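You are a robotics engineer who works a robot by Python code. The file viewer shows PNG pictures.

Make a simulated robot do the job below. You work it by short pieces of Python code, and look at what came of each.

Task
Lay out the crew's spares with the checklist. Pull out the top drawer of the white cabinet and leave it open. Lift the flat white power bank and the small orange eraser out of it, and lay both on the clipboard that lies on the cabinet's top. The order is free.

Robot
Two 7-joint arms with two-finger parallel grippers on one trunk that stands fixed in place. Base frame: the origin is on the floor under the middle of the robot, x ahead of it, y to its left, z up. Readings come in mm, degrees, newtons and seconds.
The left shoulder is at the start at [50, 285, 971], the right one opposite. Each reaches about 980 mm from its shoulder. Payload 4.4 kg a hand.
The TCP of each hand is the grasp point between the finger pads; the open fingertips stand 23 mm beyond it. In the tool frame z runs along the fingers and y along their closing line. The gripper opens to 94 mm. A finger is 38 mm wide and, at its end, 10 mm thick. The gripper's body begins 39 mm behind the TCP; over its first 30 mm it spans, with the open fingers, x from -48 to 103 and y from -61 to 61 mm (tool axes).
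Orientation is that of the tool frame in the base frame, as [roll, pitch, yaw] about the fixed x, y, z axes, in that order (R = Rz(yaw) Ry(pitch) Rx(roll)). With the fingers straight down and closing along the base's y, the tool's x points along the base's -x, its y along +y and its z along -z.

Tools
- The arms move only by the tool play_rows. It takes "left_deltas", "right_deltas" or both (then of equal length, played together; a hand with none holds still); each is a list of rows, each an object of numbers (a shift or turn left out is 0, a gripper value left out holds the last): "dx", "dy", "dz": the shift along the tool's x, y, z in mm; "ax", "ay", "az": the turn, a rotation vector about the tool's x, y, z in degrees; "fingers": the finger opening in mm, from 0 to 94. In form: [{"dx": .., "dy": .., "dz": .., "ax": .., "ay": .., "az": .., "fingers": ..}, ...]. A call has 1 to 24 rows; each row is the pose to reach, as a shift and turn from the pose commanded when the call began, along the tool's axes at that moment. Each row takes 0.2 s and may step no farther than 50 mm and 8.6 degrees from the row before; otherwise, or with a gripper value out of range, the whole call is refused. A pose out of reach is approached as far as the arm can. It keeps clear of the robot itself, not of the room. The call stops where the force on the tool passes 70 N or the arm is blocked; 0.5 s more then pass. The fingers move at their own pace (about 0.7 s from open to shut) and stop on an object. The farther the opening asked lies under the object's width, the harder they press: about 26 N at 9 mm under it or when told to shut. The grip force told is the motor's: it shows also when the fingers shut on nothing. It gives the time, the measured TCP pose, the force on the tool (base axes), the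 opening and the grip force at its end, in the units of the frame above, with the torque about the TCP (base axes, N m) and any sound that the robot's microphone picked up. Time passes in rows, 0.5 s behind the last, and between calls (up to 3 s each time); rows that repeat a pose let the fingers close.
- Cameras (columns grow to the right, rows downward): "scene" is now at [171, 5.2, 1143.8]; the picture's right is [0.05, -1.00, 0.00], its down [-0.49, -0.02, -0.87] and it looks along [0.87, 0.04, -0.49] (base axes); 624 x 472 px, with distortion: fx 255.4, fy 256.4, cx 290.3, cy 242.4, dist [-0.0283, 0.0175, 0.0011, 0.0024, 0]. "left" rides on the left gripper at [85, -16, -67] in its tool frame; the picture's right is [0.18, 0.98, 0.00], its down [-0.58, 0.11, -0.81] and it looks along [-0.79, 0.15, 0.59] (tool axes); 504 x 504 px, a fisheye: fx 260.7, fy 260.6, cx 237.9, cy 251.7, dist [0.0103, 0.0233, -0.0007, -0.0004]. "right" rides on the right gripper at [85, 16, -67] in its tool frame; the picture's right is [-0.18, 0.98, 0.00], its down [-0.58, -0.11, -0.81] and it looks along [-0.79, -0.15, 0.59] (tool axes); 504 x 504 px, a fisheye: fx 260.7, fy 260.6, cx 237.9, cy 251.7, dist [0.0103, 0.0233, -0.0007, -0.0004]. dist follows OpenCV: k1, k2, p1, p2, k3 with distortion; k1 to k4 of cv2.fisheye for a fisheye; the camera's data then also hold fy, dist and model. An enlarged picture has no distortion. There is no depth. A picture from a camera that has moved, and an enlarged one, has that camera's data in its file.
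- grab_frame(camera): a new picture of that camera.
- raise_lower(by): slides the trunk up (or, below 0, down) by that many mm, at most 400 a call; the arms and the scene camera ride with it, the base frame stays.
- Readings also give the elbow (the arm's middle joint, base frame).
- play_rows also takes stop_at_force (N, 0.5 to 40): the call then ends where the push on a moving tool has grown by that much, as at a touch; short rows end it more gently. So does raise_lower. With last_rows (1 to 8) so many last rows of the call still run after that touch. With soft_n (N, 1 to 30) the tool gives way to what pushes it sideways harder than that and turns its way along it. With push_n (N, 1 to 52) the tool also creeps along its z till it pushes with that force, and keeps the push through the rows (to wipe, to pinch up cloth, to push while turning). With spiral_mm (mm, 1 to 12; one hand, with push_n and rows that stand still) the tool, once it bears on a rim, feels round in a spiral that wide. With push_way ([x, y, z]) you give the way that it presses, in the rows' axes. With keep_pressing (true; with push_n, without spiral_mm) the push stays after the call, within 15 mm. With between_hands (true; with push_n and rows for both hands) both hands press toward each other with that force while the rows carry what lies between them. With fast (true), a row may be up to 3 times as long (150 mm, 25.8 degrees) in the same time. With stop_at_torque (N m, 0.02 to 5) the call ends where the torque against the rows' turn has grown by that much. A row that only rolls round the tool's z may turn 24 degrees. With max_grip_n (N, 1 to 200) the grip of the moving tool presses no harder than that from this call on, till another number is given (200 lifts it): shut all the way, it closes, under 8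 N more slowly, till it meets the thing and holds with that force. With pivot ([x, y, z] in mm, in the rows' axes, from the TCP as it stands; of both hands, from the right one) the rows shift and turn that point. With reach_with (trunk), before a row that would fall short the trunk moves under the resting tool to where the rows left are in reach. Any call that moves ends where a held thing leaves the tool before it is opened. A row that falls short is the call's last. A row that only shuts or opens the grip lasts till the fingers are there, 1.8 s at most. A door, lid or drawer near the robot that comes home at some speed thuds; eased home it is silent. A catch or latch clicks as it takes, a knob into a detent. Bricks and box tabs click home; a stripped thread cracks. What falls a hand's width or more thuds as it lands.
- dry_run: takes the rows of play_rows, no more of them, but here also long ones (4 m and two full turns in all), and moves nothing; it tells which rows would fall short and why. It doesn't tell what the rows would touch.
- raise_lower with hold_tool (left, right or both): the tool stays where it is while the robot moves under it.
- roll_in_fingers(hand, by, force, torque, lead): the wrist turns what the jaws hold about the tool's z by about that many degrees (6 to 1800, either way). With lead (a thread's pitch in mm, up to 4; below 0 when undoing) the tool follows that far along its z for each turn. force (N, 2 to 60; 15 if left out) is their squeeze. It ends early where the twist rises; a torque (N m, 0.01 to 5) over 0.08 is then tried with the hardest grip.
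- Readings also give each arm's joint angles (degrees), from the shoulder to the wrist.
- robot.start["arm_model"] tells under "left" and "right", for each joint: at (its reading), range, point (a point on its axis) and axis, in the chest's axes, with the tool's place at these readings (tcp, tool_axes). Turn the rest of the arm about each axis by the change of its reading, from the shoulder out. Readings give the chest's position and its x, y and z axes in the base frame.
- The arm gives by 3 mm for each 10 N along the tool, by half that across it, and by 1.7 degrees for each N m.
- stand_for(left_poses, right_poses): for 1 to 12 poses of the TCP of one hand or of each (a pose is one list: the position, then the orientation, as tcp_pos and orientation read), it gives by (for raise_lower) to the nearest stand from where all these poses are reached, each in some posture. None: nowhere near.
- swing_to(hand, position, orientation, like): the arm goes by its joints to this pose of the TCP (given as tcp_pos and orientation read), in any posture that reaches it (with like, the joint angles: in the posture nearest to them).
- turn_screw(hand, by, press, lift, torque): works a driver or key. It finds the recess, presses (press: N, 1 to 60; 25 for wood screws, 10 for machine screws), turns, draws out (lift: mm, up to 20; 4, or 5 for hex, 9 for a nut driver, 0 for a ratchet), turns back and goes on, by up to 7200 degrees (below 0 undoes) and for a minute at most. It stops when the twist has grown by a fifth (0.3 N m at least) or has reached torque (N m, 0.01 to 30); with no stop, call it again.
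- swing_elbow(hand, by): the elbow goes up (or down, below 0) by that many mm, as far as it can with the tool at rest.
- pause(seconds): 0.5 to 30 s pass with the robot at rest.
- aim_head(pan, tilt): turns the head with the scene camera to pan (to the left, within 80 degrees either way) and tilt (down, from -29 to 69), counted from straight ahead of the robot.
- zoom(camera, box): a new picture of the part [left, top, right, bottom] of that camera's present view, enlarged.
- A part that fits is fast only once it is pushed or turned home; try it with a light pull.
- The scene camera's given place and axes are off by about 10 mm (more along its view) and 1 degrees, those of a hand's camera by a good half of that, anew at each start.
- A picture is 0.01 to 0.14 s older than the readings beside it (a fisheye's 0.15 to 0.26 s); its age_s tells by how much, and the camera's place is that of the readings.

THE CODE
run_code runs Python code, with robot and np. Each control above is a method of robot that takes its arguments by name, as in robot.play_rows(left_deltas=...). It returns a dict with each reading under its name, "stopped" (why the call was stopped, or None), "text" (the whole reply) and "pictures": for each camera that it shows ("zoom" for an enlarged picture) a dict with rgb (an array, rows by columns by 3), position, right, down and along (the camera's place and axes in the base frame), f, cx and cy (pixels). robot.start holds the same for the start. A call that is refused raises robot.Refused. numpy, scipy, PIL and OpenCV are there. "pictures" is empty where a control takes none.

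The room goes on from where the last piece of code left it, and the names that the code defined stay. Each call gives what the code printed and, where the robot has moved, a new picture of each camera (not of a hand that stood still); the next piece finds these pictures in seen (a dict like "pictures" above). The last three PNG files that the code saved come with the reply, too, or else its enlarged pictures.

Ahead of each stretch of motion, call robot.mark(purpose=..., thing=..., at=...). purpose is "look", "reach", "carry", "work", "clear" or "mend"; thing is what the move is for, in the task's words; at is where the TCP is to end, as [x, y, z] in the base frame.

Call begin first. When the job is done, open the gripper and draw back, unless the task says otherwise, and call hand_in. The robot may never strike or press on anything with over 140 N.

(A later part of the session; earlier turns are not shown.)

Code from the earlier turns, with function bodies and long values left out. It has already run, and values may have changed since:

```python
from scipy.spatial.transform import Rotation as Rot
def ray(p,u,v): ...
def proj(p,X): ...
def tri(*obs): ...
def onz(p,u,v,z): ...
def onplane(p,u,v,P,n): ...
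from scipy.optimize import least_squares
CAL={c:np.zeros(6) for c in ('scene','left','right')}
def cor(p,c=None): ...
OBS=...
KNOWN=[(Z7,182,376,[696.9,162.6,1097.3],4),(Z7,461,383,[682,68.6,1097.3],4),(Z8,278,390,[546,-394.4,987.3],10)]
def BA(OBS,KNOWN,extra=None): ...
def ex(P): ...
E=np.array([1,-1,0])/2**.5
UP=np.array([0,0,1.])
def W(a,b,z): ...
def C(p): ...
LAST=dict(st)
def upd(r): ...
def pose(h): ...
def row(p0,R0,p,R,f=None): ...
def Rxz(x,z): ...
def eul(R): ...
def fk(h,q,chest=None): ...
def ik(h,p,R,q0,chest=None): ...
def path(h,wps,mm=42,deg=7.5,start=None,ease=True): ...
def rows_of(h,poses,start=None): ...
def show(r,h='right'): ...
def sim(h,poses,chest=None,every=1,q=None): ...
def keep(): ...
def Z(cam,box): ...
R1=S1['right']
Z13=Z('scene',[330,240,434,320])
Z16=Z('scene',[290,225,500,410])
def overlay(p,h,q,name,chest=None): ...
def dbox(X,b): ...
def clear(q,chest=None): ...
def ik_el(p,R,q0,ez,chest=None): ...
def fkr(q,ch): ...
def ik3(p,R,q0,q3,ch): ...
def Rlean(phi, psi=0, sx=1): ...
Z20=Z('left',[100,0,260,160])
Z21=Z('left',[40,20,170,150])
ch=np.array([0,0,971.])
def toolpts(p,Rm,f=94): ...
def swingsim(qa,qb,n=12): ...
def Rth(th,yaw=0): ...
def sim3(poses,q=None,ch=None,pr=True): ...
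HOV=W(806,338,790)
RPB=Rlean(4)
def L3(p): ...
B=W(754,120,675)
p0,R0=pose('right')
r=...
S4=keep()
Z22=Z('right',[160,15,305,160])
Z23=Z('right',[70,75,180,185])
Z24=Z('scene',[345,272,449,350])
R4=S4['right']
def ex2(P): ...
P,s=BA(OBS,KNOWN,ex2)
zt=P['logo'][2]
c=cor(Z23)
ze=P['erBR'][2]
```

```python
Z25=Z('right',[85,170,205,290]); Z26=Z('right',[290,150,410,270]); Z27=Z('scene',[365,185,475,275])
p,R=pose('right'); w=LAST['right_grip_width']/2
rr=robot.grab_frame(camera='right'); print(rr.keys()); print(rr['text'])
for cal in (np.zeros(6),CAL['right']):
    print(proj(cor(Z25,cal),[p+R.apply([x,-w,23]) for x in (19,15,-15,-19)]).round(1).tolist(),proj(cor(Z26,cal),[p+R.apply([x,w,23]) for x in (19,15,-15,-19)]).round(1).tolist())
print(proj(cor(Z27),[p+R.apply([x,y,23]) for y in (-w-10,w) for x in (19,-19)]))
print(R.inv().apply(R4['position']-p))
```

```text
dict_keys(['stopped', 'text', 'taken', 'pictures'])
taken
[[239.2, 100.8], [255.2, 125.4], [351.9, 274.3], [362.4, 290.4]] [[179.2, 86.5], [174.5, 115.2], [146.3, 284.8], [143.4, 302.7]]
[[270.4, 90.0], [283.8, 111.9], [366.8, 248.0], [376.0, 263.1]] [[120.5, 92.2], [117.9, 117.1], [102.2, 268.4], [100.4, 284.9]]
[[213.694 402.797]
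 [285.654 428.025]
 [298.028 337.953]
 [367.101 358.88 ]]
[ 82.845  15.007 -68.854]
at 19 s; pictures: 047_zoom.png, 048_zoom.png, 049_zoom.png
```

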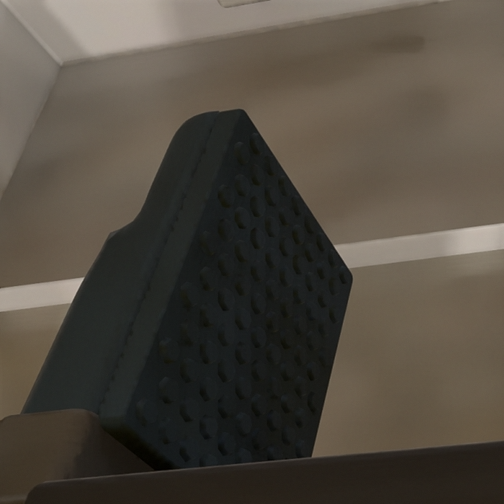

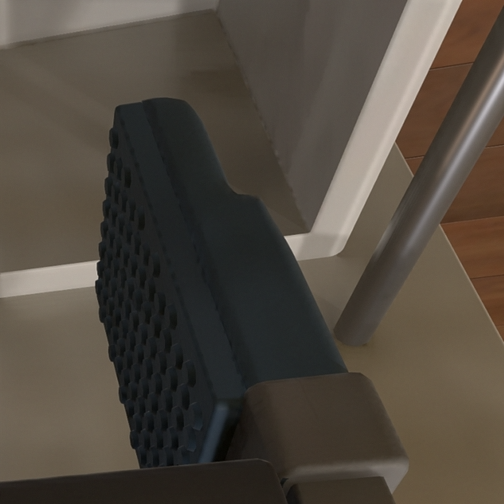

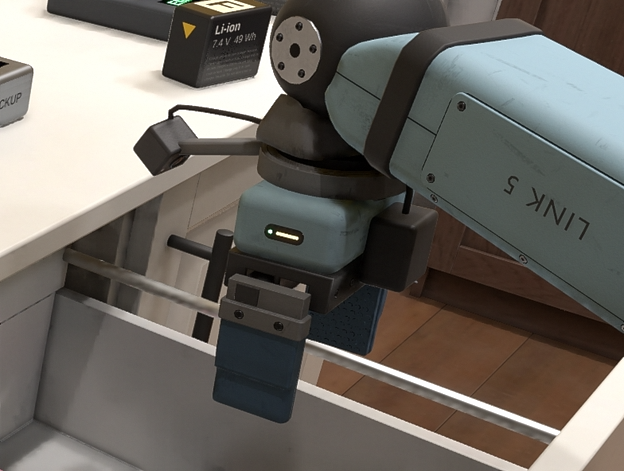

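```python
def tool_from_cam(pc):
    a=np.array([[-0.1848,0.9828,0.0],[-0.5806,-0.1094,-0.8068],[-0.7929,-0.1489,0.5909]]).T
    Rm=np.stack([pc['right'],pc['down'],pc['along']],1)@np.linalg.inv(a); R=Rot.from_matrix(Rm)
    return pc['position']-R.apply([85,16,-67]),R
p4,Rr4=tool_from_cam(R4); print(C(p4),eul(Rr4))
p1_,Rr1=tool_from_cam(R1); print(C(p1_),eul(Rr1))
KN=list(KNOWN)+[(Z25,243,110,p4+Rr4.apply([17.5,-48,23]),5),(Z25,353,278,p4+Rr4.apply([-17.5,-48,23]),5),(Z26,117,106,p4+Rr4.apply([17.5,48,23]),5),(Z26,100,288,p4+Rr4.apply([-17.5,48,23]),5),
 (Z27,250,411,p4+Rr4.apply([0,-57,23]),3),(Z13,271,257,p1_+Rr1.apply([0,-25.5,23]),3)]
def vkey(p): return (p['cam'],)+tuple(np.round(p['position'],1))
def cor(p,c=None,v=None):
    if c is None: c=CAL[p['cam']]+VN.get(vkey(p),0)
    Rm=np.stack([p['right'],p['down'],p['along']],1)
    q=dict(p); q['position']=p['position']+Rm@c[:3]
    q['right'],q['down'],q['along']=(Rm@Rot.from_rotvec(np.radians(c[3:])).as_matrix()).T
    return q
VN={}
def BA2(OBS,KNOWN,extra):
    names=list(OBS); cams=('scene','left','right')
    ob=[(p,u,v,i,None,p.get('sig',1.5)) for i,n in enumerate(names) for p,u,v in OBS[n]]+[(p,u,v,-1,X,s) for p,u,v,X,s in KNOWN]
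    views=sorted({vkey(o[0]) for o in ob}); nv=len(views)
    vi=np.array([views.index(vkey(o[0])) for o in ob]); ci=np.array([cams.index(o[0]['cam']) for o in ob]); pi=np.array([o[3] for o in ob])
    usev=np.array([0. if (o[3]<0 and o[0]['cam']!='scene') else 1. for o in ob])
    Rm=np.array([np.stack([o[0]['right'],o[0]['down'],o[0]['along']],1) for o in ob]); pos=np.array([o[0]['position'] for o in ob])
    d=np.array([Rm[i].T@ray(*o[:3])[1] for i,o in enumerate(ob)]); d/=np.linalg.norm(d,axis=1)[:,None]
    wt=np.array([o[0]['f']/o[5]/(1 if o[0].get('model')=='fisheye' else max(d[i,2],.5)) for i,o in enumerate(ob)])
    KX=np.array([o[4] if o[4] is not None else [0,0,0] for o in ob],float)
    X0=np.concatenate([CAL[c] for c in cams]+[np.zeros(6*nv)]+[tri(*[(cor(p),u,v) for p,u,v in OBS[n]])[0] for n in names])
    vs=np.array([[.3,.3,.3,.03,.03,.03] if v[0]=='scene' else [1,1,1,.15,.15,.15] for v in views])
    def res(x):
        Cc=x[:18].reshape(3,6); V=x[18:18+6*nv].reshape(-1,6); PP=x[18+6*nv:].reshape(-1,3)
        c=Cc[ci]+V[vi]*usev[:,None]; X=np.where(pi[:,None]>=0,PP[pi],KX)
        l=np.einsum('nji,nj->ni',Rm,X-pos)-c[:,:3]; l=Rot.from_rotvec(-np.radians(c[:,3:])).apply(l); l/=np.linalg.norm(l,axis=1)[:,None]
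        return np.concatenate([(Cc/[[6,6,10,.7,.7,.7],[3.5,3.5,5,.4,.4,.4],[3.5,3.5,5,.4,.4,.4]]).ravel(),(V/vs).ravel(),((l-d)*wt[:,None]).ravel(),extra(dict(zip(names,PP)))])
    s=least_squares(res,X0,loss='soft_l1',f_scale=1.5)
    for c,v in zip(cams,s.x[:18].reshape(3,6)): CAL[c]=v
    for k,v in zip(views,s.x[18:18+6*nv].reshape(-1,6)): VN[k]=v
    return dict(zip(names,s.x[18+6*nv:].reshape(-1,3))),s
P,s=BA2(OBS,KN,ex2); print(CAL,s.cost); print(VN)
for k,v in P.items(): print(k,C(v),[np.round(proj(cor(p),v)[0]-[u,w],1).tolist() for p,u,w in OBS[k]])
for p,u,v,X,_ in KN: print(proj(cor(p,CAL[p['cam']]),X)[0]-[u,v])
```

```text
[806.833 336.177 789.84 ] [179.93396491029995, 4.17021620924154, 44.97841989717432]
[755.226 404.865 682.352] [109.767187118552, -0.02155170700946878, 135.16659066180435]
{'scene': array([ 0.726, -5.8  ,  0.413,  1.037,  0.558,  0.044]), 'left': array([ 7.341, -3.877,  2.611,  0.499,  0.57 ,  0.211]), 'right': array([  4.53 ,   5.923, -14.019,  -0.084,  -0.387,  -0.316])} 30.734637563548475
{('left', np.float64(612.3), np.float64(97.7), np.float64(1187.3)): array([ 0.478, -0.033,  0.275, -0.021,  0.103,  0.013]), ('left', np.float64(612.7), np.float64(97.8), np.float64(1187.3)): array([-0.108, -0.224, -0.173,  0.079, -0.036,  0.015]), ('right', np.float64(462.1), np.float64(-434.4), np.float64(1076.3)): array([-0.123,  0.15 ,  0.038, -0.   , -0.007,  0.057]), ('right', np.float64(719.4), np.float64(-228.7), np.float64(720.1)): array([-0.487, -0.051, -0.14 , -0.015, -0.017, -0.164]), ('right', np.float64(882.9), np.float64(-280.7), np.float64(850.5)): array([-0.145, -0.44 , -0.064,  0.019, -0.068, -0.002]), ('scene', np.float64(171.0), np.float64(5.2), np.float64(1143.8)): array([-0.02 , -0.024,  0.018,  0.002, -0.001, -0.001]), ('scene', np.float64(171.0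), np.float64(5.2), np.float64(1144.0)): array([ 0.006, -0.009, -0.001,  0.001,  0.001, -0.001]), ('scene', np.float64(171.1), np.float64(5.2), np.float64(1144.0)): array([ 0.005,  0.024, -0.009, -0.003, -0.001,  0.001]), ('scene', np.float64(171.2), np.float64(5.2), np.float64(1144.0)): array([ 0.01 , -0.003, -0.008,  0.   ,  0.002, -0.   ])}
h1L [668.014 469.191 658.584] [[0.4, 0.1], [-1.3, 0.1], [2.4, 0.3], [0.3, -0.2]]
h1R [834.863 468.017 658.155] [[0.5, 0.8], [-0.8, -0.2], [0.5, -0.8]]
p1L [687.028 507.065 659.198] [[-0.3, -1.8], [-0.2, 0.4], [-1.3, -0.1]]
h2L [668.103 469.355 422.18 ] [[0.0, -0.0], [-0.7, 0.5], [-0.5, -0.4]]
h2R [834.457 468.415 422.126] [[-0.0, 0.6], [0.4, -0.5], [0.5, 1.4]]
p2L [686.615 506.685 422.175] [[-0.7, -1.3], [0.5, -0.8], [-0.2, 0.7]]
pTL [555.47  479.962 802.154] [[-0.2, -0.0], [-0.6, 0.3], [0.1, -0.4]]
pTR [344.666 479.516 803.369] [[0.1, -0.0], [0.2, -0.0]]
pBR [344.591 773.682 823.839] [[-0.3, -0.1], [-0.4, -0.1]]
pBL [556.863 778.523 821.247] [[0.8, 0.3], [4.6, -0.5], [0.4, 1.4]]
box1 [530.824 549.554 806.922] [[0.1, -0.0], [0.1, 0.2], [0.2, -0.1]]
boxN [530.983 751.608 819.807] [[0.2, 0.3], [0.1, 0.3], [0.6, 0.4]]
stamp [619.815 836.153 862.994] [[-0.3, 0.0], [-0.5, 0.1]]
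dT [490.134 469.081 741.279] [[0.7, 0.1], [-1.4, 1.2]]
dB [490.745 468.92  571.293] [[-0.6, 0.3], [1.7, -1.0]]
rearL [ 50.954 911.76  801.54 ] [[0.3, 0.2], [0.4, 0.1]]
n1 [242.175 761.048 801.899] [[0.1, 1.3], [-0.3, 1.0]]
n2 [242.456 840.356 801.512] [[0.1, -0.1], [0.2, -0.1]]
n3 [115.51  843.111 801.285] [[-0.8, -1.3], [-0.8, -1.0]]
n4 [116.201 763.425 801.456] [[-0.1, -0.3], [0.0, -0.2]]
sock [ 785.671  921.027 1039.432] [[0.0, -0.1], [-0.1, -0.3]]
red [749.246 558.408 839.717] [[0.3, -0.3], [1.3, -0.4], [-0.2, 0.2]]
green [751.064 630.555 837.5  ] [[-0.0, -0.3], [-0.1, -0.4]]
leds [799.902 273.87  590.642] [[-0.1, 0.4], [0.1, 0.0], [-0.2, -0.1]]
logo [800.399 354.511 590.766] [[0.5, -1.2], [0.0, -0.3], [0.2, -0.2]]
erBR [670.449 310.545 585.631] [[0.9, -0.2], [0.2, 0.2], [0.2, -0.3]]
erBL [647.955 310.215 584.908] [[-0.6, 0.9], [-0.5, 0.1]]
erSR [670.279 272.395 585.754] [[0.7, 0.3], [-0.0, 0.0], [0.1, 0.0]]
erSL [649.046 272.302 584.809] [[-0.8, -0.4], [-0.3, -0.3]]
pen [729.157 441.261 581.459] [[-0.7, -0.7], [-0.7, -0.3], [0.5, 0.2]]
fTL [522.86  218.272 775.059] [[0.3, -0.1], [-0.6, 0.1]]
fTR [976.327 218.514 775.376] [[0.4, -0.1], [-0.1, -0.5]]
[ 0.248 -0.051]
[-2.699  0.31 ]
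[-10.678  -6.619]
[1.895 3.972]
[-5.089 -7.768]
[3.876 4.716]
[ 2.733 -1.072]
[0.39  4.016]
[ 0.3   -0.417]
at 19 s; pictures: none, as the robot has not moved
```

```python
BOX={'front':([520,198,535],[980,219,776]),'railL':([535,219,560],[565,560,740]),'railR':([935,219,560],[965,560,740]),'top':([50,489,775],[1460,920,803]),'clip':([333,458,798],[568,790,832])}
q,e=ik3(p4,Rr4,[105,19,-145,53,-41,69,-32],-146,ch); ez=fkr(q,ch)[2][3][2]; print(q,ez)
robot.mark(purpose='reach',thing='flat white power bank',at=L3(W(800,339,601)))
r=robot.swing_elbow(hand='right',by=float(ez-LAST['right_elbow'][2])); show(r); print(r['text'])
q=sim3([(W(800,339,z),RPB,94) for z in np.linspace(780,600,10)])
```

```text
[ 107.433   16.436 -146.      47.123  -42.535   73.044  -31.851] 1076.851823088251
stopped None t 21.0
right tcp [809.5, -330.9, 790.8] cab [806.385 338.421 790.8  ] ori [179.7, 4.2, 45.0] F [0.2, 0.7, 0.5] M [-0.02, 0.01, 0.03] grip 91.5 0.1 q [106.6, 17.0, -143.4, 46.5, -45.1, 73.9, -31.2] elbow [445.0, -395.1, 1070.1]
t: 21.0
left_tcp_pos: [698.5, 113.7, 1120.1]
left_orientation: [180.0, -0.1, 180.0]
left_wrist_force: [-0.4, -0.1, -0.8]
left_moment: [0.0, 0.03, -0.01]
left_grip_width: 94.1
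left_grip_force: 0.0
left_joint angles: [108.9, 13.7, -76.0, 57.2, -83.6, 115.2, -132.7]
left_elbow: [440.7, 366.5, 1109.9]
right_tcp_pos: [809.5, -330.9, 790.8]
right_orientation: [179.7, 4.2, 45.0]
right_wrist_force: [0.2, 0.7, 0.5]
right_moment: [-0.02, 0.01, 0.03]
right_grip_width: 91.5
right_grip_force: 0.1
right_joint angles: [106.6, 17.0, -143.4, 46.5, -45.1, 73.9, -31.2]
right_elbow: [445.0, -395.1, 1070.1]
trunk travel left (down, up): [-51.0, 513.0]
chest position: [0.0, 0.3, 971.3]
chest axes: [[1.0, -0.0001, 0.0002], [0.0001, 1.0, -0.0004], [-0.0002, 0.0004, 1.0]]
head pan, tilt: [2.9, 29.6]
0 [800. 339. 780.] 94 [ 107.   17. -144.   48.  -45.   73.  -30.] 0.0 arm 196 tool [87, 176, 77, 50, 184]
1 [800. 339. 760.] 94 [ 105.   17. -144.   48.  -45.   71.  -30.] 0.0 arm 182 tool [79, 175, 76, 35, 184]
2 [800. 339. 740.] 94 [ 103.   17. -144.   47.  -46.   70.  -30.] 0.0 arm 169 tool [75, 175, 76, 29, 182]
3 [800. 339. 720.] 94 [ 101.   16. -144.   46.  -46.   69.  -30.] 0.0 arm 153 tool [74, 174, 75, 29, 182]
4 [800. 339. 700.] 94 [ 100.   16. -144.   45.  -46.   68.  -31.] 0.0 arm 137 tool [74, 173, 74, 31, 182]
5 [800. 339. 680.] 94 [  98.   16. -144.   44.  -46.   67.  -31.] 0.0 arm 121 tool [74, 173, 74, 42, 183]
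6 [800. 339. 660.] 94 [  96.   15. -144.   43.  -46.   66.  -31.] 0.0 arm 105 tool [74, 173, 74, 59, 187]
7 [800. 339. 640.] 94 [  93.   15. -144.   41.  -46.   65.  -32.] 0.0 arm 89 tool [74, 173, 74, 77, 192]
8 [800. 339. 620.] 94 [  91.   14. -143.   39.  -46.   64.  -33.] 0.0 arm 74 tool [74, 173, 74, 95, 200]
9 [800. 339. 600.] 94 [  89.   13. -143.   36.  -45.   64.  -33.] 0.0 arm 59 tool [74, 173, 74, 115, 208]
at 21 s; pictures: scene
```

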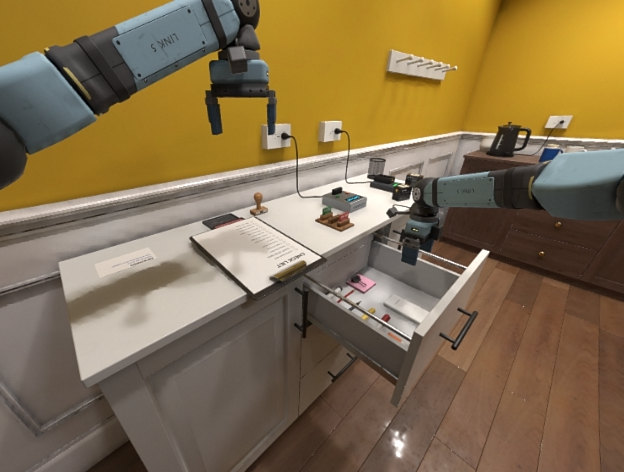

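```python
ps=path('right',[(W(801,339,645),RPB,None)],mm=36)
r=robot.play_rows(right_deltas=rows_of('right',ps)); show(r); print(r['chest position']); print(clear(np.array(r['right_joint angles'])))
```

```text
stopped None t 22.6
right tcp [807.3, -327.6, 645.1] cab [802.495 339.199 645.1  ] ori [-179.6, 4.1, 44.9] F [0.0, -0.2, 0.5] M [0.0, -0.01, 0.0] grip 91.5 0.1 q [88.7, 18.9, -125.0, 40.1, -63.9, 70.8, -28.4] elbow [451.9, -406.5, 954.3]
right joints allow a turn about the tool's z of [200.0, -140.0]
[0.8, 0.3, 973.0]
{'front': 81, 'railL': 199, 'railR': 146, 'top': 138, 'clip': 257}
at 23 s; pictures: scene, right
```

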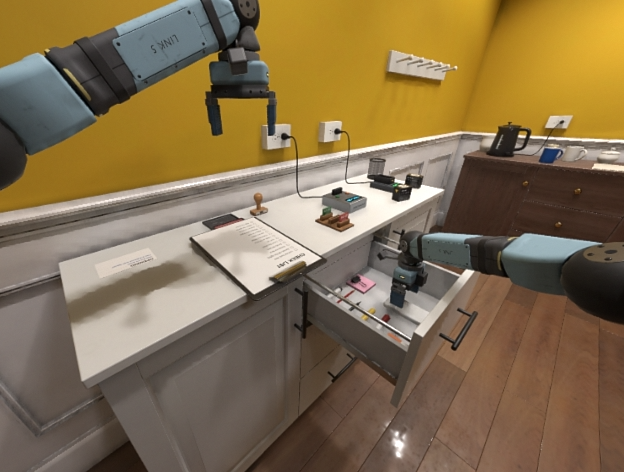

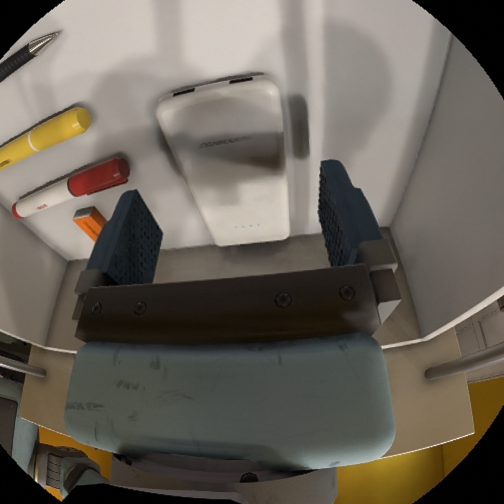

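```python
S5=keep(); R5=S5['right']
Z28=Z('right',[130,60,330,260]); Z29=Z('scene',[370,215,510,320]); Z30=Z('left',[0,0,150,150])
```

```text
at 23 s; pictures: 055_zoom.png, 056_zoom.png, 057_zoom.png
```

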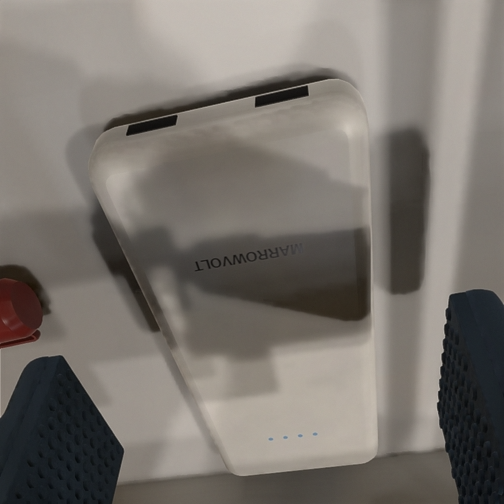

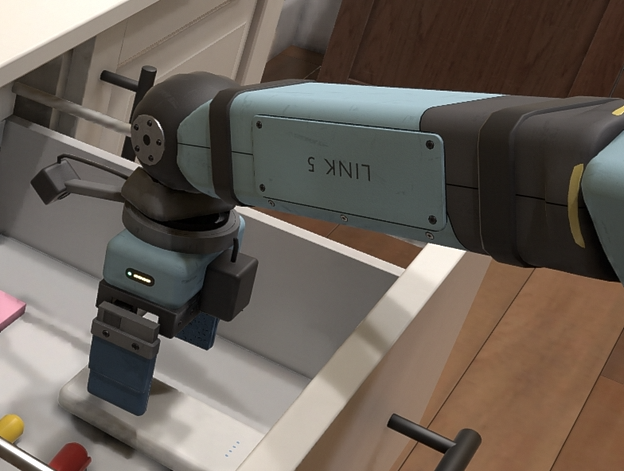

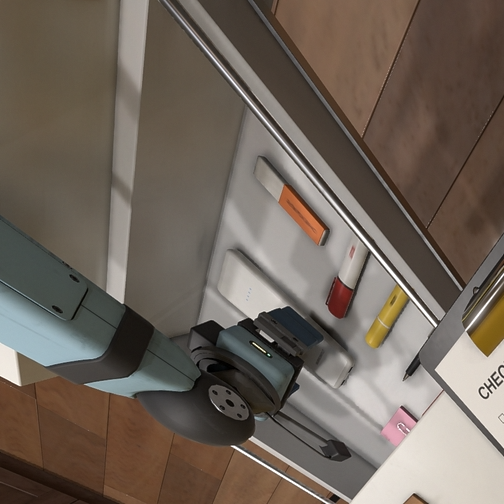

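```python
p5,Rr5=tool_from_cam(R5)
OBS['leds']+=[(Z28,293,436.5),(Z29,232,449)]
OBS['pen'].append((R5,60,31))
OBS['portL']=[(Z22,166,119),(Z28,151,125)]; OBS['portR']=[(Z22,253,92),(Z28,282,96)]
OBS['T']=[(Z22,198,237),(Z28,199,266)]
OBS['fTR'].append((R5,474,433))
KN=list(KNOWN)+[(Z25,243,110,p4+Rr4.apply([17.5,-46.7,23]),5),(Z25,353,278,p4+Rr4.apply([-17.5,-46.7,23]),5),(Z26,117,106,p4+Rr4.apply([17.5,46.7,23]),5),(Z26,100,288,p4+Rr4.apply([-17.5,46.7,23]),5),
 (Z27,250,411,p4+Rr4.apply([0,-55.7,23]),3),(Z13,271,257,p1_+Rr1.apply([0,-25.5,23]),3),(Z29,114,405,p5+Rr5.apply([0,-55.7,23]),3)]
P,s=BA2(OBS,KN,ex2); print(CAL,s.cost)
for k in ('h1L','pTL','pTR','pBR','box1','boxN','n1','leds','logo','T','portL','portR','erBR','erBL','erSR','erSL','pen','fTL','fTR'): v=P[k]; print(k,C(v),[np.round(proj(cor(p),v)[0]-[u,w],1).tolist() for p,u,w in OBS[k]])
print('tool',C(p5))
c=cor(Z28); zt=P['logo'][2]
for uv,dz in [((91,175),-6),((220,450),-6),((369,130),-6),((377,440),-6),((305,469),-1)]: print(uv,C(onz(c,*uv,zt+dz)))
qn=np.array(LAST['right_joint angles']); ch=np.array(LAST['chest position'])
print('fk',C(fkr(qn,ch)[0]))
def gap(q,ch):
    a,b,pts,ax=fkr(q,ch); u=pts[3]-pts[5]; u/=np.linalg.norm(u); n=np.cross(u,E); n/=np.linalg.norm(n)
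    edge=(P['fTL']+P['fTR'])/2; d=abs((edge-pts[5])@n); e1=ax[5]; e2=np.cross(u,e1)
    return round(d,1), round(abs(n@e1)*24+abs(n@e2)*24+10,1)
for b,phi in ((339,4),(345,4),(345,6),(350,5)):
  for dz in (0,25):
    out=[]
    for q3 in (-115,-120,-125,-135):
        q,e=ik3(W(802,b,598),Rlean(phi),qn,q3,ch+UP*dz); out.append((gap(q,ch+UP*dz),int(q[3])))
    print(b,phi,dz,[(float(g[0]),float(g[1]),k) for g,k in out])
overlay(Z29,'right',qn,'a.png'); overlay(Z30,'right',qn,'b.png')
```

```text
{'scene': array([ 0.414, -6.174,  0.412,  0.978,  0.623,  0.037]), 'left': array([ 7.299, -3.548,  3.207,  0.526,  0.495,  0.237]), 'right': array([  4.306,   5.731, -12.58 ,  -0.051,  -0.386,  -0.304])} 35.73714576623071
h1L [668.836 469.061 658.067] [[0.5, -0.1], [-1.4, 0.1], [2.3, 0.3], [0.3, -0.3]]
pTL [556.326 480.197 801.431] [[-0.1, 0.0], [-0.5, 0.5], [0.3, -0.4]]
pTR [345.107 479.884 802.782] [[0.1, -0.0], [0.1, -0.0]]
pBR [345.324 774.615 822.911] [[-0.3, -0.1], [-0.4, -0.1]]
box1 [531.701 549.939 806.13 ] [[0.1, 0.0], [0.1, 0.3], [0.4, -0.1]]
boxN [531.967 752.279 818.883] [[0.2, 0.3], [0.1, 0.3], [0.6, 0.4]]
n1 [242.72  762.091 800.899] [[0.1, 1.4], [-0.3, 1.0]]
leds [799.879 273.03  590.536] [[-0.2, 0.0], [-0.3, -0.2], [-0.6, 0.5], [0.3, -0.5], [0.3, 0.0]]
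logo [800.626 353.61  590.536] [[0.4, -1.5], [-0.0, -0.5], [0.2, -0.1]]
T [787.015 354.115 592.692] [[-0.2, -0.1], [0.2, -0.0]]
portL [784.826 385.408 584.371] [[0.8, 0.3], [-0.5, -0.2]]
portR [815.784 386.771 588.576] [[-0.9, 0.0], [0.6, -0.1]]
erBR [670.909 309.782 585.04 ] [[0.8, -0.4], [0.3, 0.2], [0.2, -0.4]]
erBL [648.45  309.459 584.29 ] [[-0.7, 0.7], [-0.5, 0.1]]
erSR [670.718 271.65  585.16 ] [[0.7, 0.3], [-0.1, 0.0], [0.2, 0.1]]
erSL [649.495 271.586 584.174] [[-0.8, -0.4], [-0.3, -0.3]]
pen [731.799 440.919 578.463] [[-0.4, 0.1], [0.2, 0.8], [3.2, -1.6], [-1.2, 0.5]]
fTL [523.851 217.983 774.128] [[0.2, -0.1], [-0.5, 0.2]]
fTR [976.43  217.302 774.468] [[0.5, 0.6], [0.1, -0.6], [0.0, 0.2]]
tool [801.421 336.812 643.807]
(91, 175) [766.151 377.895 584.536]
(220, 450) [765.8   261.612 584.536]
(369, 130) [833.948 374.983 584.536]
(377, 440) [833.162 256.125 584.536]
(305, 469) [801.036 247.461 589.536]
fk [802.472 338.719 643.533]
339 4 0 [(42.5, 37.8, 35), (45.7, 38.1, 35), (48.8, 38.4, 35), (54.9, 39.0, 35)]
339 4 25 [(46.2, 38.3, 30), (49.0, 38.5, 30), (51.7, 38.8, 30), (57.0, 39.3, 30)]
345 4 0 [(44.4, 37.8, 32), (47.5, 38.1, 32), (50.5, 38.4, 32), (56.5, 39.0, 32)]
345 4 25 [(48.1, 38.3, 28), (50.8, 38.6, 28), (53.4, 38.8, 28), (58.4, 39.3, 28)]
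345 6 0 [(45.6, 37.5, 30), (48.6, 37.8, 30), (51.5, 38.0, 30), (57.3, 38.6, 30)]
345 6 25 [(49.4, 38.0, 25), (51.9, 38.2, 25), (54.3, 38.5, 25), (59.0, 38.9, 25)]
350 5 0 [(46.4, 37.7, 29), (49.3, 38.0, 29), (52.2, 38.2, 29), (57.9, 38.8, 29)]
350 5 25 [(50.3, 38.2, 24), (52.6, 38.4, 24), (55.0, 38.6, 24), (59.5, 39.1, 24)]
at 23 s; pictures: a.png, b.png
```

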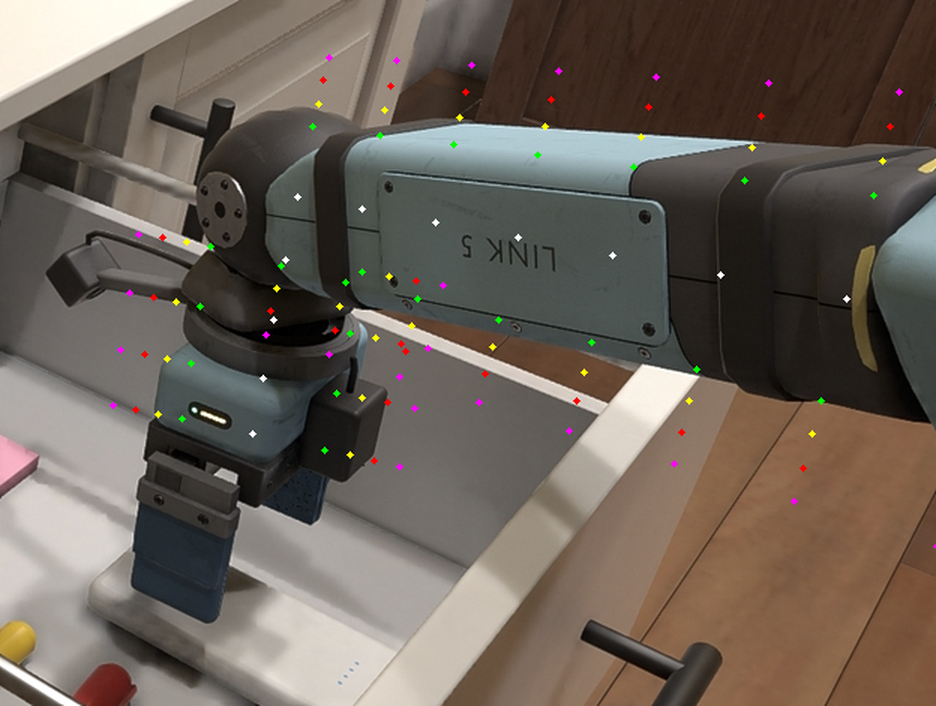

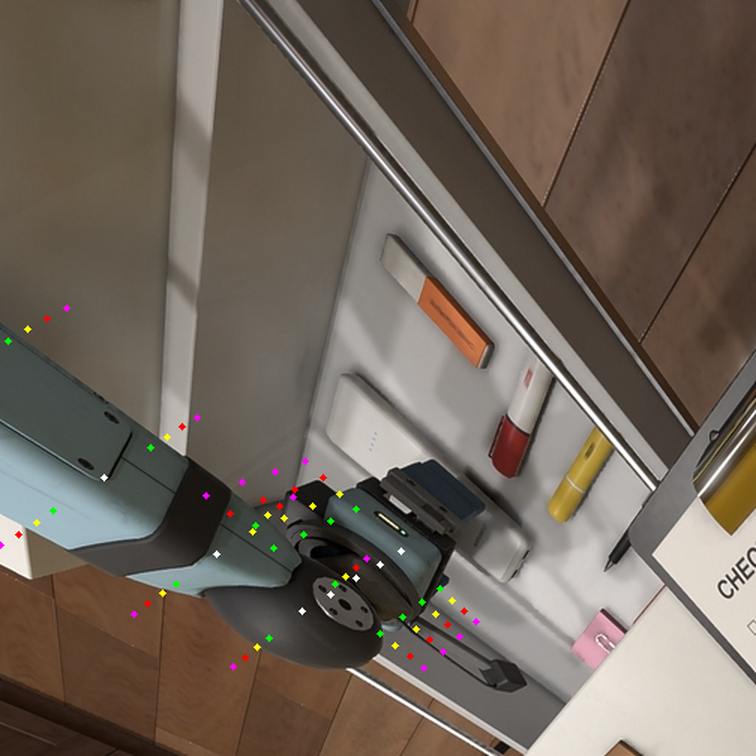

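```python
RPB=Rlean(5); GPB=W(800.5,341,600)
ps=path('right',[(GPB,RPB,None)],mm=5,ease=False)
r=robot.play_rows(right_deltas=rows_of('right',ps),stop_at_force=4); show(r); print(r['chest position']); print(gap(np.array(r['right_joint angles']),np.array(r['chest position'])))
Z31=Z('scene',[355,250,459,330])
```

```text
stopped stopped in row 10 (right hand): the force on the tool changed by as much as was asked; the commanded pose now lies on the row's line, as far along as the tool got t 25.5
right tcp [805.8, -324.7, 599.7] cab [799.384 340.189 599.7  ] ori [-179.9, 5.1, 44.9] F [-0.3, -0.7, 0.0] M [-0.03, 0.01, -0.02] grip 91.5 0.1 q [84.1, 16.2, -124.8, 34.5, -64.4, 69.7, -30.0] elbow [452.8, -387.7, 920.1]
right joints allow a turn about the tool's z of [200.0, -140.0]
stopped in row 10 (right hand) the force on the tool changed by as much as was asked; the commanded pose now lies on the row's line, as far along as the tool got
[0.8, 0.3, 972.9]
(np.float64(51.6), np.float64(38.1))
at 26 s; pictures: scene, right, 059_zoom.png
```

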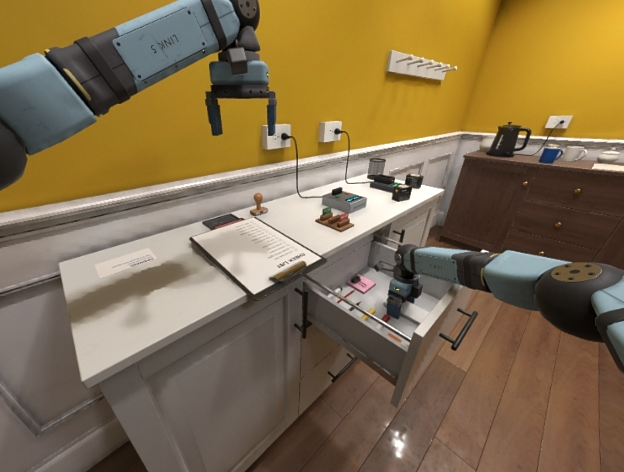

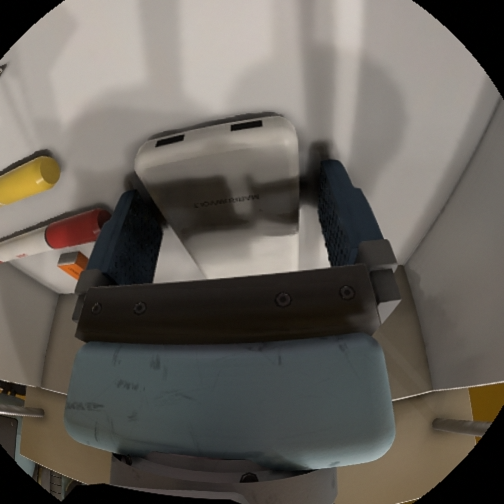

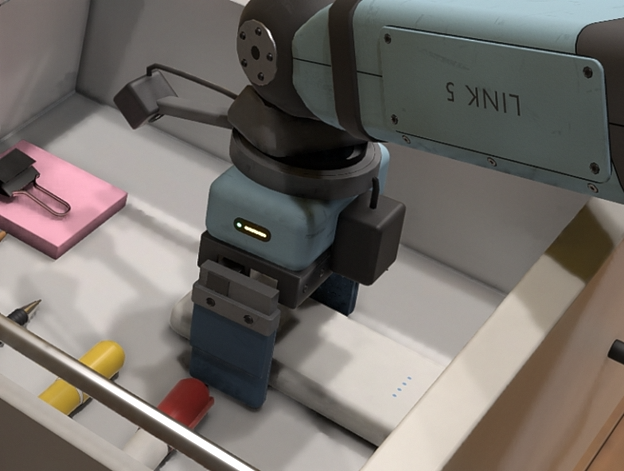

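```python
r=robot.play_rows(right_deltas=[dict(dz=-0.6,fingers=80.),dict(dz=-0.6,fingers=0.)]); show(r)
TILT=Rot.from_rotvec(E*np.radians(3.8)); NB=TILT.apply(UP)
def board(a,b): return W(a,b,802+(b-480)*np.tan(np.radians(3.8)))
def Rz(d): return Rot.from_euler('z',d,degrees=True)
RPL=TILT*Rz(90)*RPB; PL=board(427,570)+NB*25.3
carry=path('right',[(W(799,339,800),RPB,None),(W(735,375,885),Rz(18)*RPB,None),(W(520,525,890),TILT*Rz(75)*RPB,None),(PL+UP*18,RPL,None)],mm=44)
print(len(carry)); q=sim3(carry)
pl,Rl=pose('left'); LT=W(180,600,1120); n=len(carry)
sm=lambda t: t*t*(3-2*t)
lrows=[row(pl,Rl,pl+(LT-pl)*sm(min(1,(i+1)/10)),Rl) for i in range(n)]
print(robot.dry_run(right_deltas=rows_of('right',carry),left_deltas=lrows)['text'])
sim('left',[(pl+(LT-pl)*t,Rl,None) for t in np.linspace(0,1,5)])
```

```text
stopped None t 26.8
right tcp [805.7, -324.2, 599.8] cab [798.96  340.472 599.8  ] ori [-179.9, 5.1, 44.9] F [-0.4, 0.4, -0.3] M [0.12, -0.12, 0.03] grip 67.8 25.8 q [84.1, 16.2, -124.8, 34.6, -64.5, 69.7, -29.9] elbow [452.8, -387.7, 920.1]
right joints allow a turn about the tool's z of [200.0, -140.0]
19
0 [799. 340. 621.] None [  86.   17. -125.   38.  -65.   71.  -29.] 0.0 arm 65 tool [76, 172, 74, 96, 198]
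1 [799. 340. 664.] None [  91.   19. -125.   42.  -65.   72.  -27.] 0.0 arm 99 tool [76, 172, 74, 56, 185]
2 [799. 339. 707.] None [  95.   21. -125.   45.  -65.   75.  -26.] 0.0 arm 133 tool [75, 173, 74, 28, 181]
3 [799. 339. 750.] None [  98.   22. -125.   47.  -64.   78.  -25.] 0.0 arm 169 tool [77, 178, 87, 29, 181]
4 [799. 339. 793.] None [ 102.   22. -124.   48.  -64.   81.  -25.] 0.0 arm 203 tool [96, 189, 93, 58, 183]
5 [789. 344. 833.] None [ 105.   22. -123.   50.  -64.   83.  -29.] 0.0 arm 231 tool [106, 188, 120, 88, 173]
6 [765. 358. 866.] None [ 108.   21. -122.   53.  -64.   85.  -32.] 0.0 arm 253 tool [128, 181, 158, 112, 157]
7 [735. 375. 885.] None [ 109.   20. -121.   55.  -64.   86.  -35.] 0.0 arm 263 tool [149, 170, 193, 101, 138]
8 [709. 392. 886.] None [ 110.   19. -120.   57.  -65.   85.  -39.] 0.0 arm 259 tool [160, 154, 214, 85, 119]
9 [684. 410. 887.] None [ 110.   17. -119.   59.  -65.   84.  -43.] 0.0 arm 245 tool [173, 141, 236, 72, 94]
10 [658. 429. 888.] None [ 110.   15. -118.   59.  -66.   83.  -47.] 0.0 arm 232 tool [187, 131, 260, 64, 69]
11 [631. 450. 889.] None [ 109.   13. -117.   59.  -66.   82.  -51.] 0.0 arm 224 tool [203, 125, 286, 63, 47]
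12 [604. 470. 889.] None [ 109.   10. -116.   59.  -67.   82.  -56.] 0.0 arm 220 tool [220, 123, 314, 64, 34]
13 [576. 490. 890.] None [ 109.    7. -115.   59.  -67.   81.  -61.] 0.0 arm 219 tool [238, 123, 344, 64, 31]
14 [546. 510. 890.] None [ 108.    5. -113.   58.  -68.   81.  -66.] 0.0 arm 219 tool [257, 125, 376, 62, 31]
15 [513. 529. 890.] None [ 108.    2. -112.   57.  -68.   80.  -70.] 0.0 arm 218 tool [275, 125, 411, 59, 30]
16 [477. 547. 877.] None [ 107.   -2. -112.   57.  -69.   79.  -73.] 0.0 arm 206 tool [291, 120, 447, 46, 17]
17 [441. 562. 859.] None [ 105.   -5. -112.   56.  -70.   78.  -76.] 0.0 arm 187 tool [305, 120, 478, 27, 0]
18 [427. 568. 851.] None [ 105.   -6. -111.   55.  -70.   78.  -77.] 0.0 arm 180 tool [311, 123, 487, 20, 0]
every row is in reach
0 [ 414.  574. 1120.] [ 109.   14.  -76.   57.  -83.  115. -133.] 0.0 elb [  52.  570. 1111.] wr [ 414.  574. 1282.]
1 [ 355.  581. 1120.] [ 110.   23.  -77.   70.  -79.  115. -129.] 0.0 elb [  -5.  602. 1110.] wr [ 356.  581. 1282.]
2 [ 297.  587. 1120.] [ 111.   31.  -78.   79.  -75.  115. -126.] 0.0 elb [ -62.  622. 1109.] wr [ 297.  587. 1282.]
3 [ 238.  594. 1120.] [ 113.   39.  -79.   87.  -72.  115. -126.] 0.0 elb [-120.  633. 1108.] wr [ 239.  594. 1282.]
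4 [ 180.  600. 1120.] [ 116.   46.  -81.   94.  -69.  115. -126.] 0.0 elb [-178.  636. 1107.] wr [ 180.  600. 1282.]
at 27 s; pictures: scene, right
```

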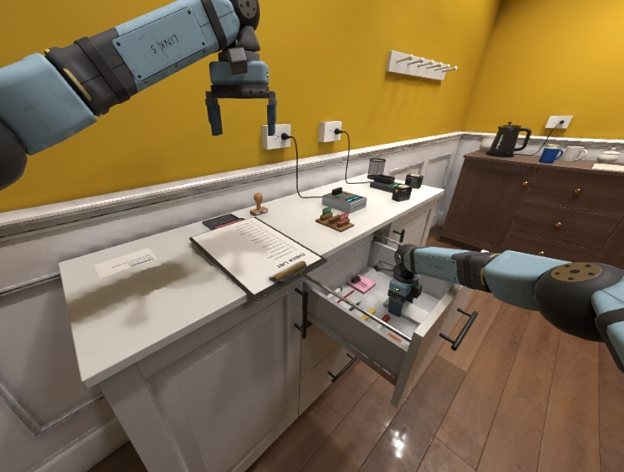

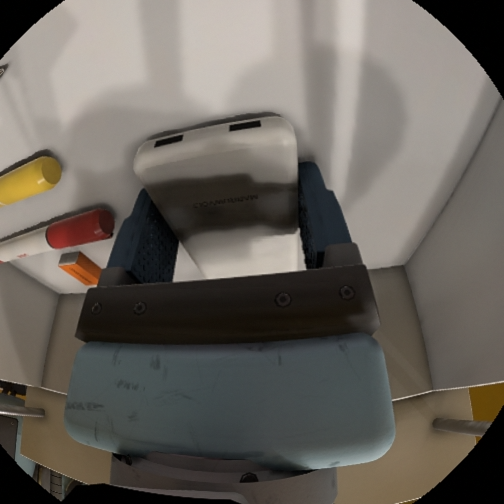

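```python
S6=keep()
robot.mark(purpose='carry',thing='flat white power bank',at=L3(PL))
p0,R0=pose('right')
r=robot.play_rows(right_deltas=[row(p0,R0,p0+UP*z,R0) for z in (8,28,55)]); show(r)
```

```text
stopped None t 27.8
right tcp [807.5, -324.0, 655.5] cab [800.091 341.886 655.5  ] ori [-179.8, 5.0, 44.9] F [0.0, 0.4, -2.3] M [0.0, -0.01, 0.01] grip 67.8 25.7 q [89.6, 18.9, -124.4, 40.9, -65.1, 72.3, -27.4] elbow [451.5, -407.6, 959.8]
right joints allow a turn about the tool's z of [200.0, -140.0]
at 28 s; pictures: scene, right
```

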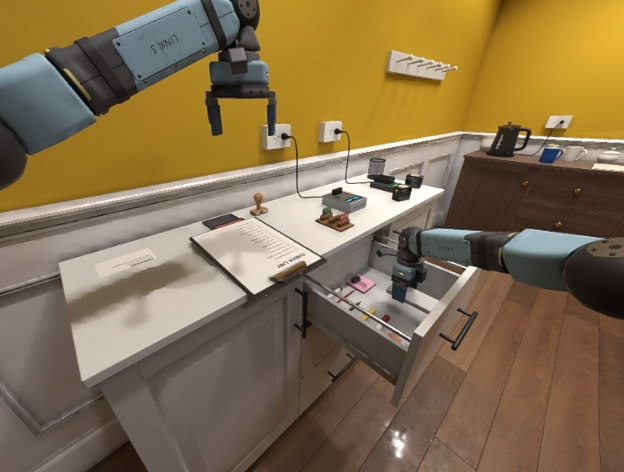

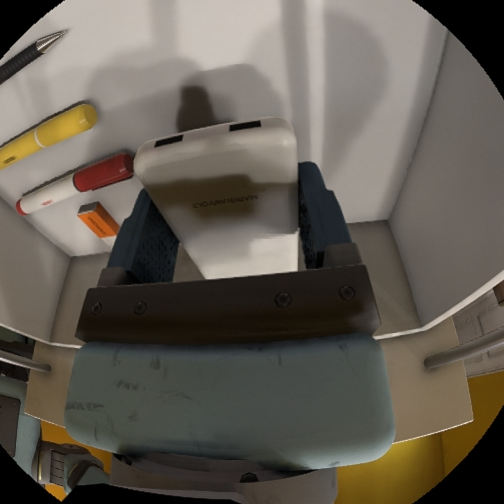

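```python
S7=keep()
carry=path('right',[(W(799,339,800),RPB,None),(W(735,375,885),Rz(18)*RPB,None),(W(500,540,890),TILT*Rz(78)*RPB,None),(PL+UP*18,RPL,None)],mm=43)
n=len(carry); pl,Rl=pose('left')
lrows=[row(pl,Rl,pl+(LT-pl)*sm(min(1,(i+1)/10)),Rl) for i in range(n)]
r=robot.play_rows(right_deltas=rows_of('right',carry),left_deltas=lrows); show(r); show(r,'left')
Z32=Z('scene',[175,170,345,320])
```

```text
stopped None t 31.9
right tcp [700.4, 100.3, 850.2] cab [424.335 566.18  850.2  ] ori [175.9, 5.3, 134.6] F [-0.1, -0.7, -1.9] M [0.05, 0.07, -0.02] grip 67.8 26.2 q [104.4, -6.0, -110.7, 56.3, -71.7, 77.6, -75.9] elbow [454.8, -219.9, 1068.3]
left joints allow a turn about the tool's z of [40.0, -320.0]
right joints allow a turn about the tool's z of [260.0, -90.0]
stopped None t 31.9
left tcp [551.2, 297.8, 1119.4] cab [ 179.181  600.334 1119.4  ] ori [180.0, -0.1, 180.0] F [-0.5, -0.3, 0.1] M [-0.01, 0.01, -0.03] grip 94.1 0.0 q [126.6, 46.6, -96.9, 93.9, -63.0, 107.7, -129.8] elbow [293.6, 576.5, 1153.6]
left joints allow a turn about the tool's z of [40.0, -320.0]
right joints allow a turn about the tool's z of [260.0, -90.0]
at 32 s; pictures: scene, right, left, 067_zoom.png
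```

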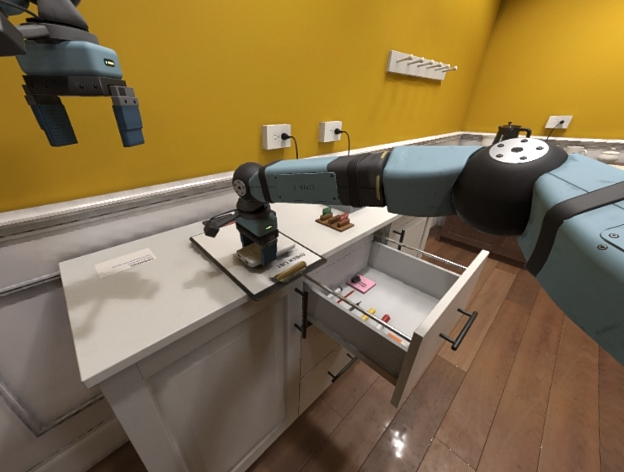

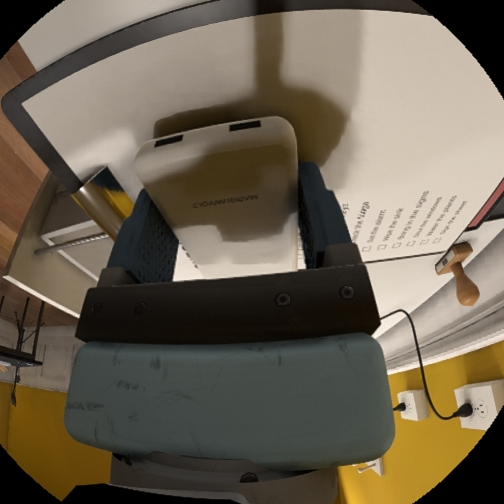

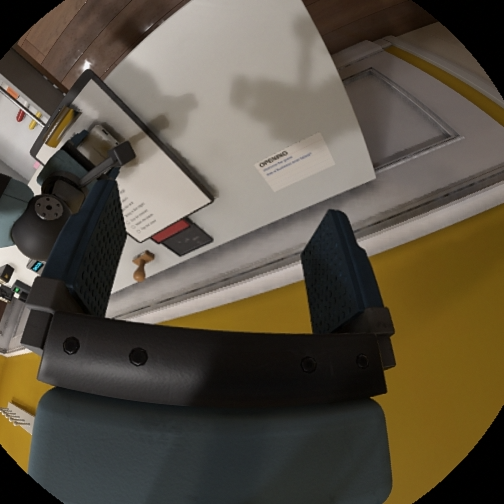

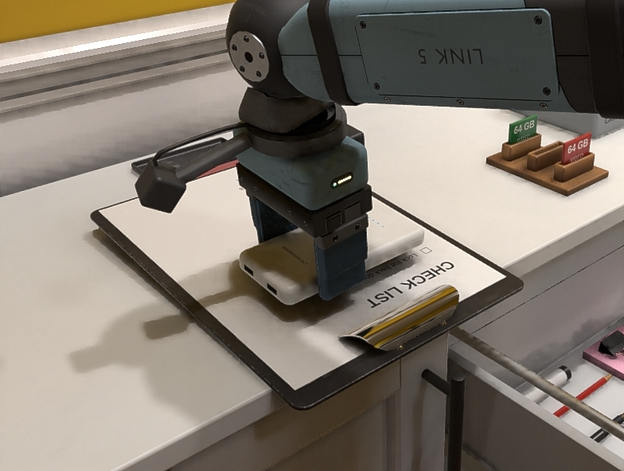

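```python
p0,R0=pose('right')
ps=[(p0+(PL+UP*9-p0)*.5,RPL,None)]+[(PL+UP*z,RPL,None) for z in (9,6,4,2.5,1,-.5,-2,-3.5,-5)]
r=robot.play_rows(right_deltas=rows_of('right',ps),stop_at_force=3); show(r); print(C(PL))
Z33=Z('scene',[215,215,330,305])
```

```text
stopped stopped in row 9 (right hand): the force on the tool changed by as much as was asked; the commanded pose now lies on the row's line, as far along as the tool got t 34.1
right tcp [704.4, 100.7, 834.2] cab [426.88  569.292 834.2  ] ori [176.3, 4.8, 134.7] F [-0.3, -0.1, -1.5] M [0.04, 0.05, 0.0] grip 67.8 25.8 q [102.9, -6.4, -111.0, 55.1, -72.0, 77.2, -76.7] elbow [456.5, -217.9, 1059.1]
right joints allow a turn about the tool's z of [260.0, -90.0]
stopped in row 9 (right hand) the force on the tool changed by as much as was asked; the commanded pose now lies on the row's line, as far along as the tool got
[427.    568.323 833.222]
at 34 s; pictures: scene, right, 070_zoom.png
```

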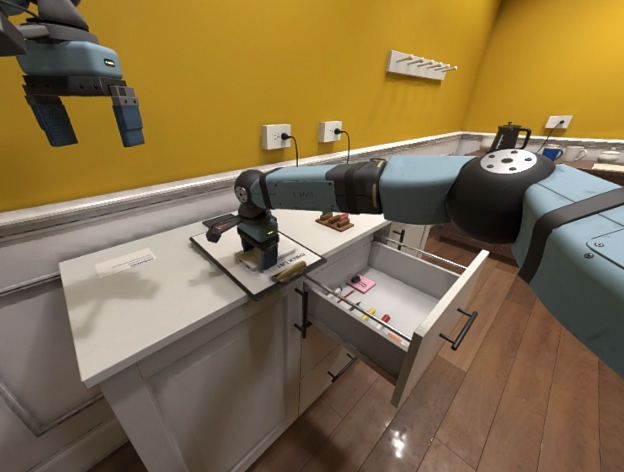

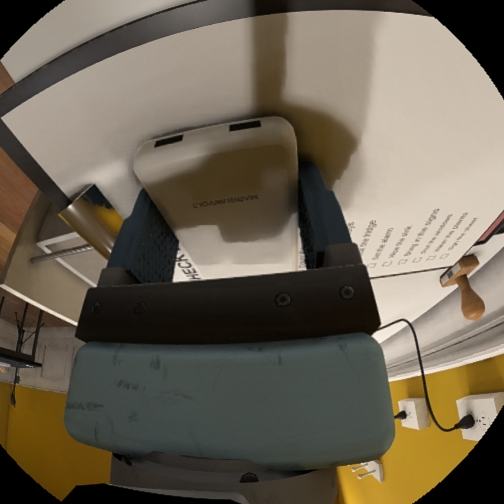

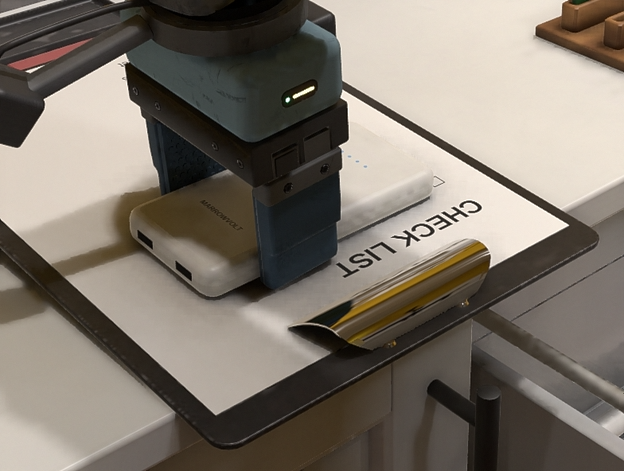

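```python
p0,R0=pose('right')
robot.mark(purpose='clear',thing='flat white power bank',at=L3(p0+NB*45))
r=robot.play_rows(right_deltas=[dict(fingers=84.)]+[row(p0,R0,p0+NB*z,R0,84) for z in (15,45)]); show(r)
ch=np.array(LAST['chest position']); qn=np.array([90,25,-125,65,-75,50,0.])
def erg(bc,phi,gapz=0.8):
    R=Rlean(phi); return W(659.7,bc,575+gapz)-R.apply([19,0,23]),R
for bc,phi in ((300,20),(300,25),(305,25),(305,28),(305,30)):
  p,R=erg(bc,phi)
  for dz in (0,50,100):
    out=[]
    for q3 in (-110,-115,-120,-125):
        q,e=ik3(p,R,qn,q3,ch+UP*dz); g=gap(q,ch+UP*dz); out.append((float(g[0]),float(g[1]),int(q[3])))
    print(bc,phi,C(p).round(),dz,out)
```

```text
stopped None t 35.6
right tcp [701.9, 97.1, 878.5] cab [427.658 564.978 878.5  ] ori [176.3, 4.9, 134.7] F [0.6, 0.8, 0.6] M [0.02, 0.01, -0.01] grip 83.3 0.1 q [105.9, -5.8, -109.0, 55.2, -70.7, 80.3, -77.3] elbow [450.2, -221.8, 1080.2]
right joints allow a turn about the tool's z of [260.0, -90.0]
300 20 [660. 290. 604.] 0 [(35.3, 34.0, 69), (40.6, 34.1, 69), (46.0, 34.1, 69), (51.4, 34.2, 69)]
300 20 [660. 290. 604.] 50 [(42.0, 34.1, 64), (47.0, 34.2, 64), (52.0, 34.3, 64), (56.9, 34.4, 64)]
300 20 [660. 290. 604.] 100 [(48.7, 34.3, 58), (53.2, 34.4, 58), (57.7, 34.5, 58), (62.2, 34.7, 58)]
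300 25 [660. 293. 605.] 0 [(37.4, 34.0, 65), (43.3, 34.0, 65), (49.2, 34.1, 65), (55.0, 34.1, 65)]
300 25 [660. 293. 605.] 50 [(44.9, 34.0, 60), (50.4, 34.1, 60), (55.8, 34.2, 60), (61.2, 34.3, 60)]
300 25 [660. 293. 605.] 100 [(52.4, 34.2, 54), (57.3, 34.3, 54), (62.1, 34.4, 54), (66.9, 34.6, 54)]
305 25 [660. 298. 605.] 0 [(39.2, 34.0, 64), (45.3, 34.0, 64), (51.3, 34.1, 64), (57.2, 34.2, 64)]
305 25 [660. 298. 605.] 50 [(47.0, 34.0, 59), (52.5, 34.1, 59), (58.0, 34.2, 59), (63.5, 34.3, 59)]
305 25 [660. 298. 605.] 100 [(54.7, 34.2, 53), (59.6, 34.3, 53), (64.5, 34.4, 53), (69.3, 34.6, 53)]
305 28 [660. 299. 605.] 0 [(39.9, 34.1, 62), (46.2, 34.0, 62), (52.4, 34.0, 62), (58.6, 34.1, 62)]
305 28 [660. 299. 605.] 50 [(48.1, 34.0, 57), (53.8, 34.0, 57), (59.5, 34.1, 57), (65.2, 34.2, 57)]
305 28 [660. 299. 605.] 100 [(56.3, 34.1, 50), (61.3, 34.2, 50), (66.3, 34.3, 50), (71.3, 34.5, 50)]
305 30 [660. 300. 605.] 0 [(40.1, 34.2, 60), (46.5, 34.1, 60), (52.9, 34.0, 60), (59.3, 34.0, 60)]
305 30 [660. 300. 605.] 50 [(48.6, 34.1, 55), (54.5, 34.0, 55), (60.3, 34.0, 55), (66.0, 34.1, 55)]
305 30 [660. 300. 605.] 100 [(57.2, 34.0, 48), (62.2, 34.1, 48), (67.3, 34.2, 48), (72.2, 34.4, 48)]
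at 36 s; pictures: scene, right
```

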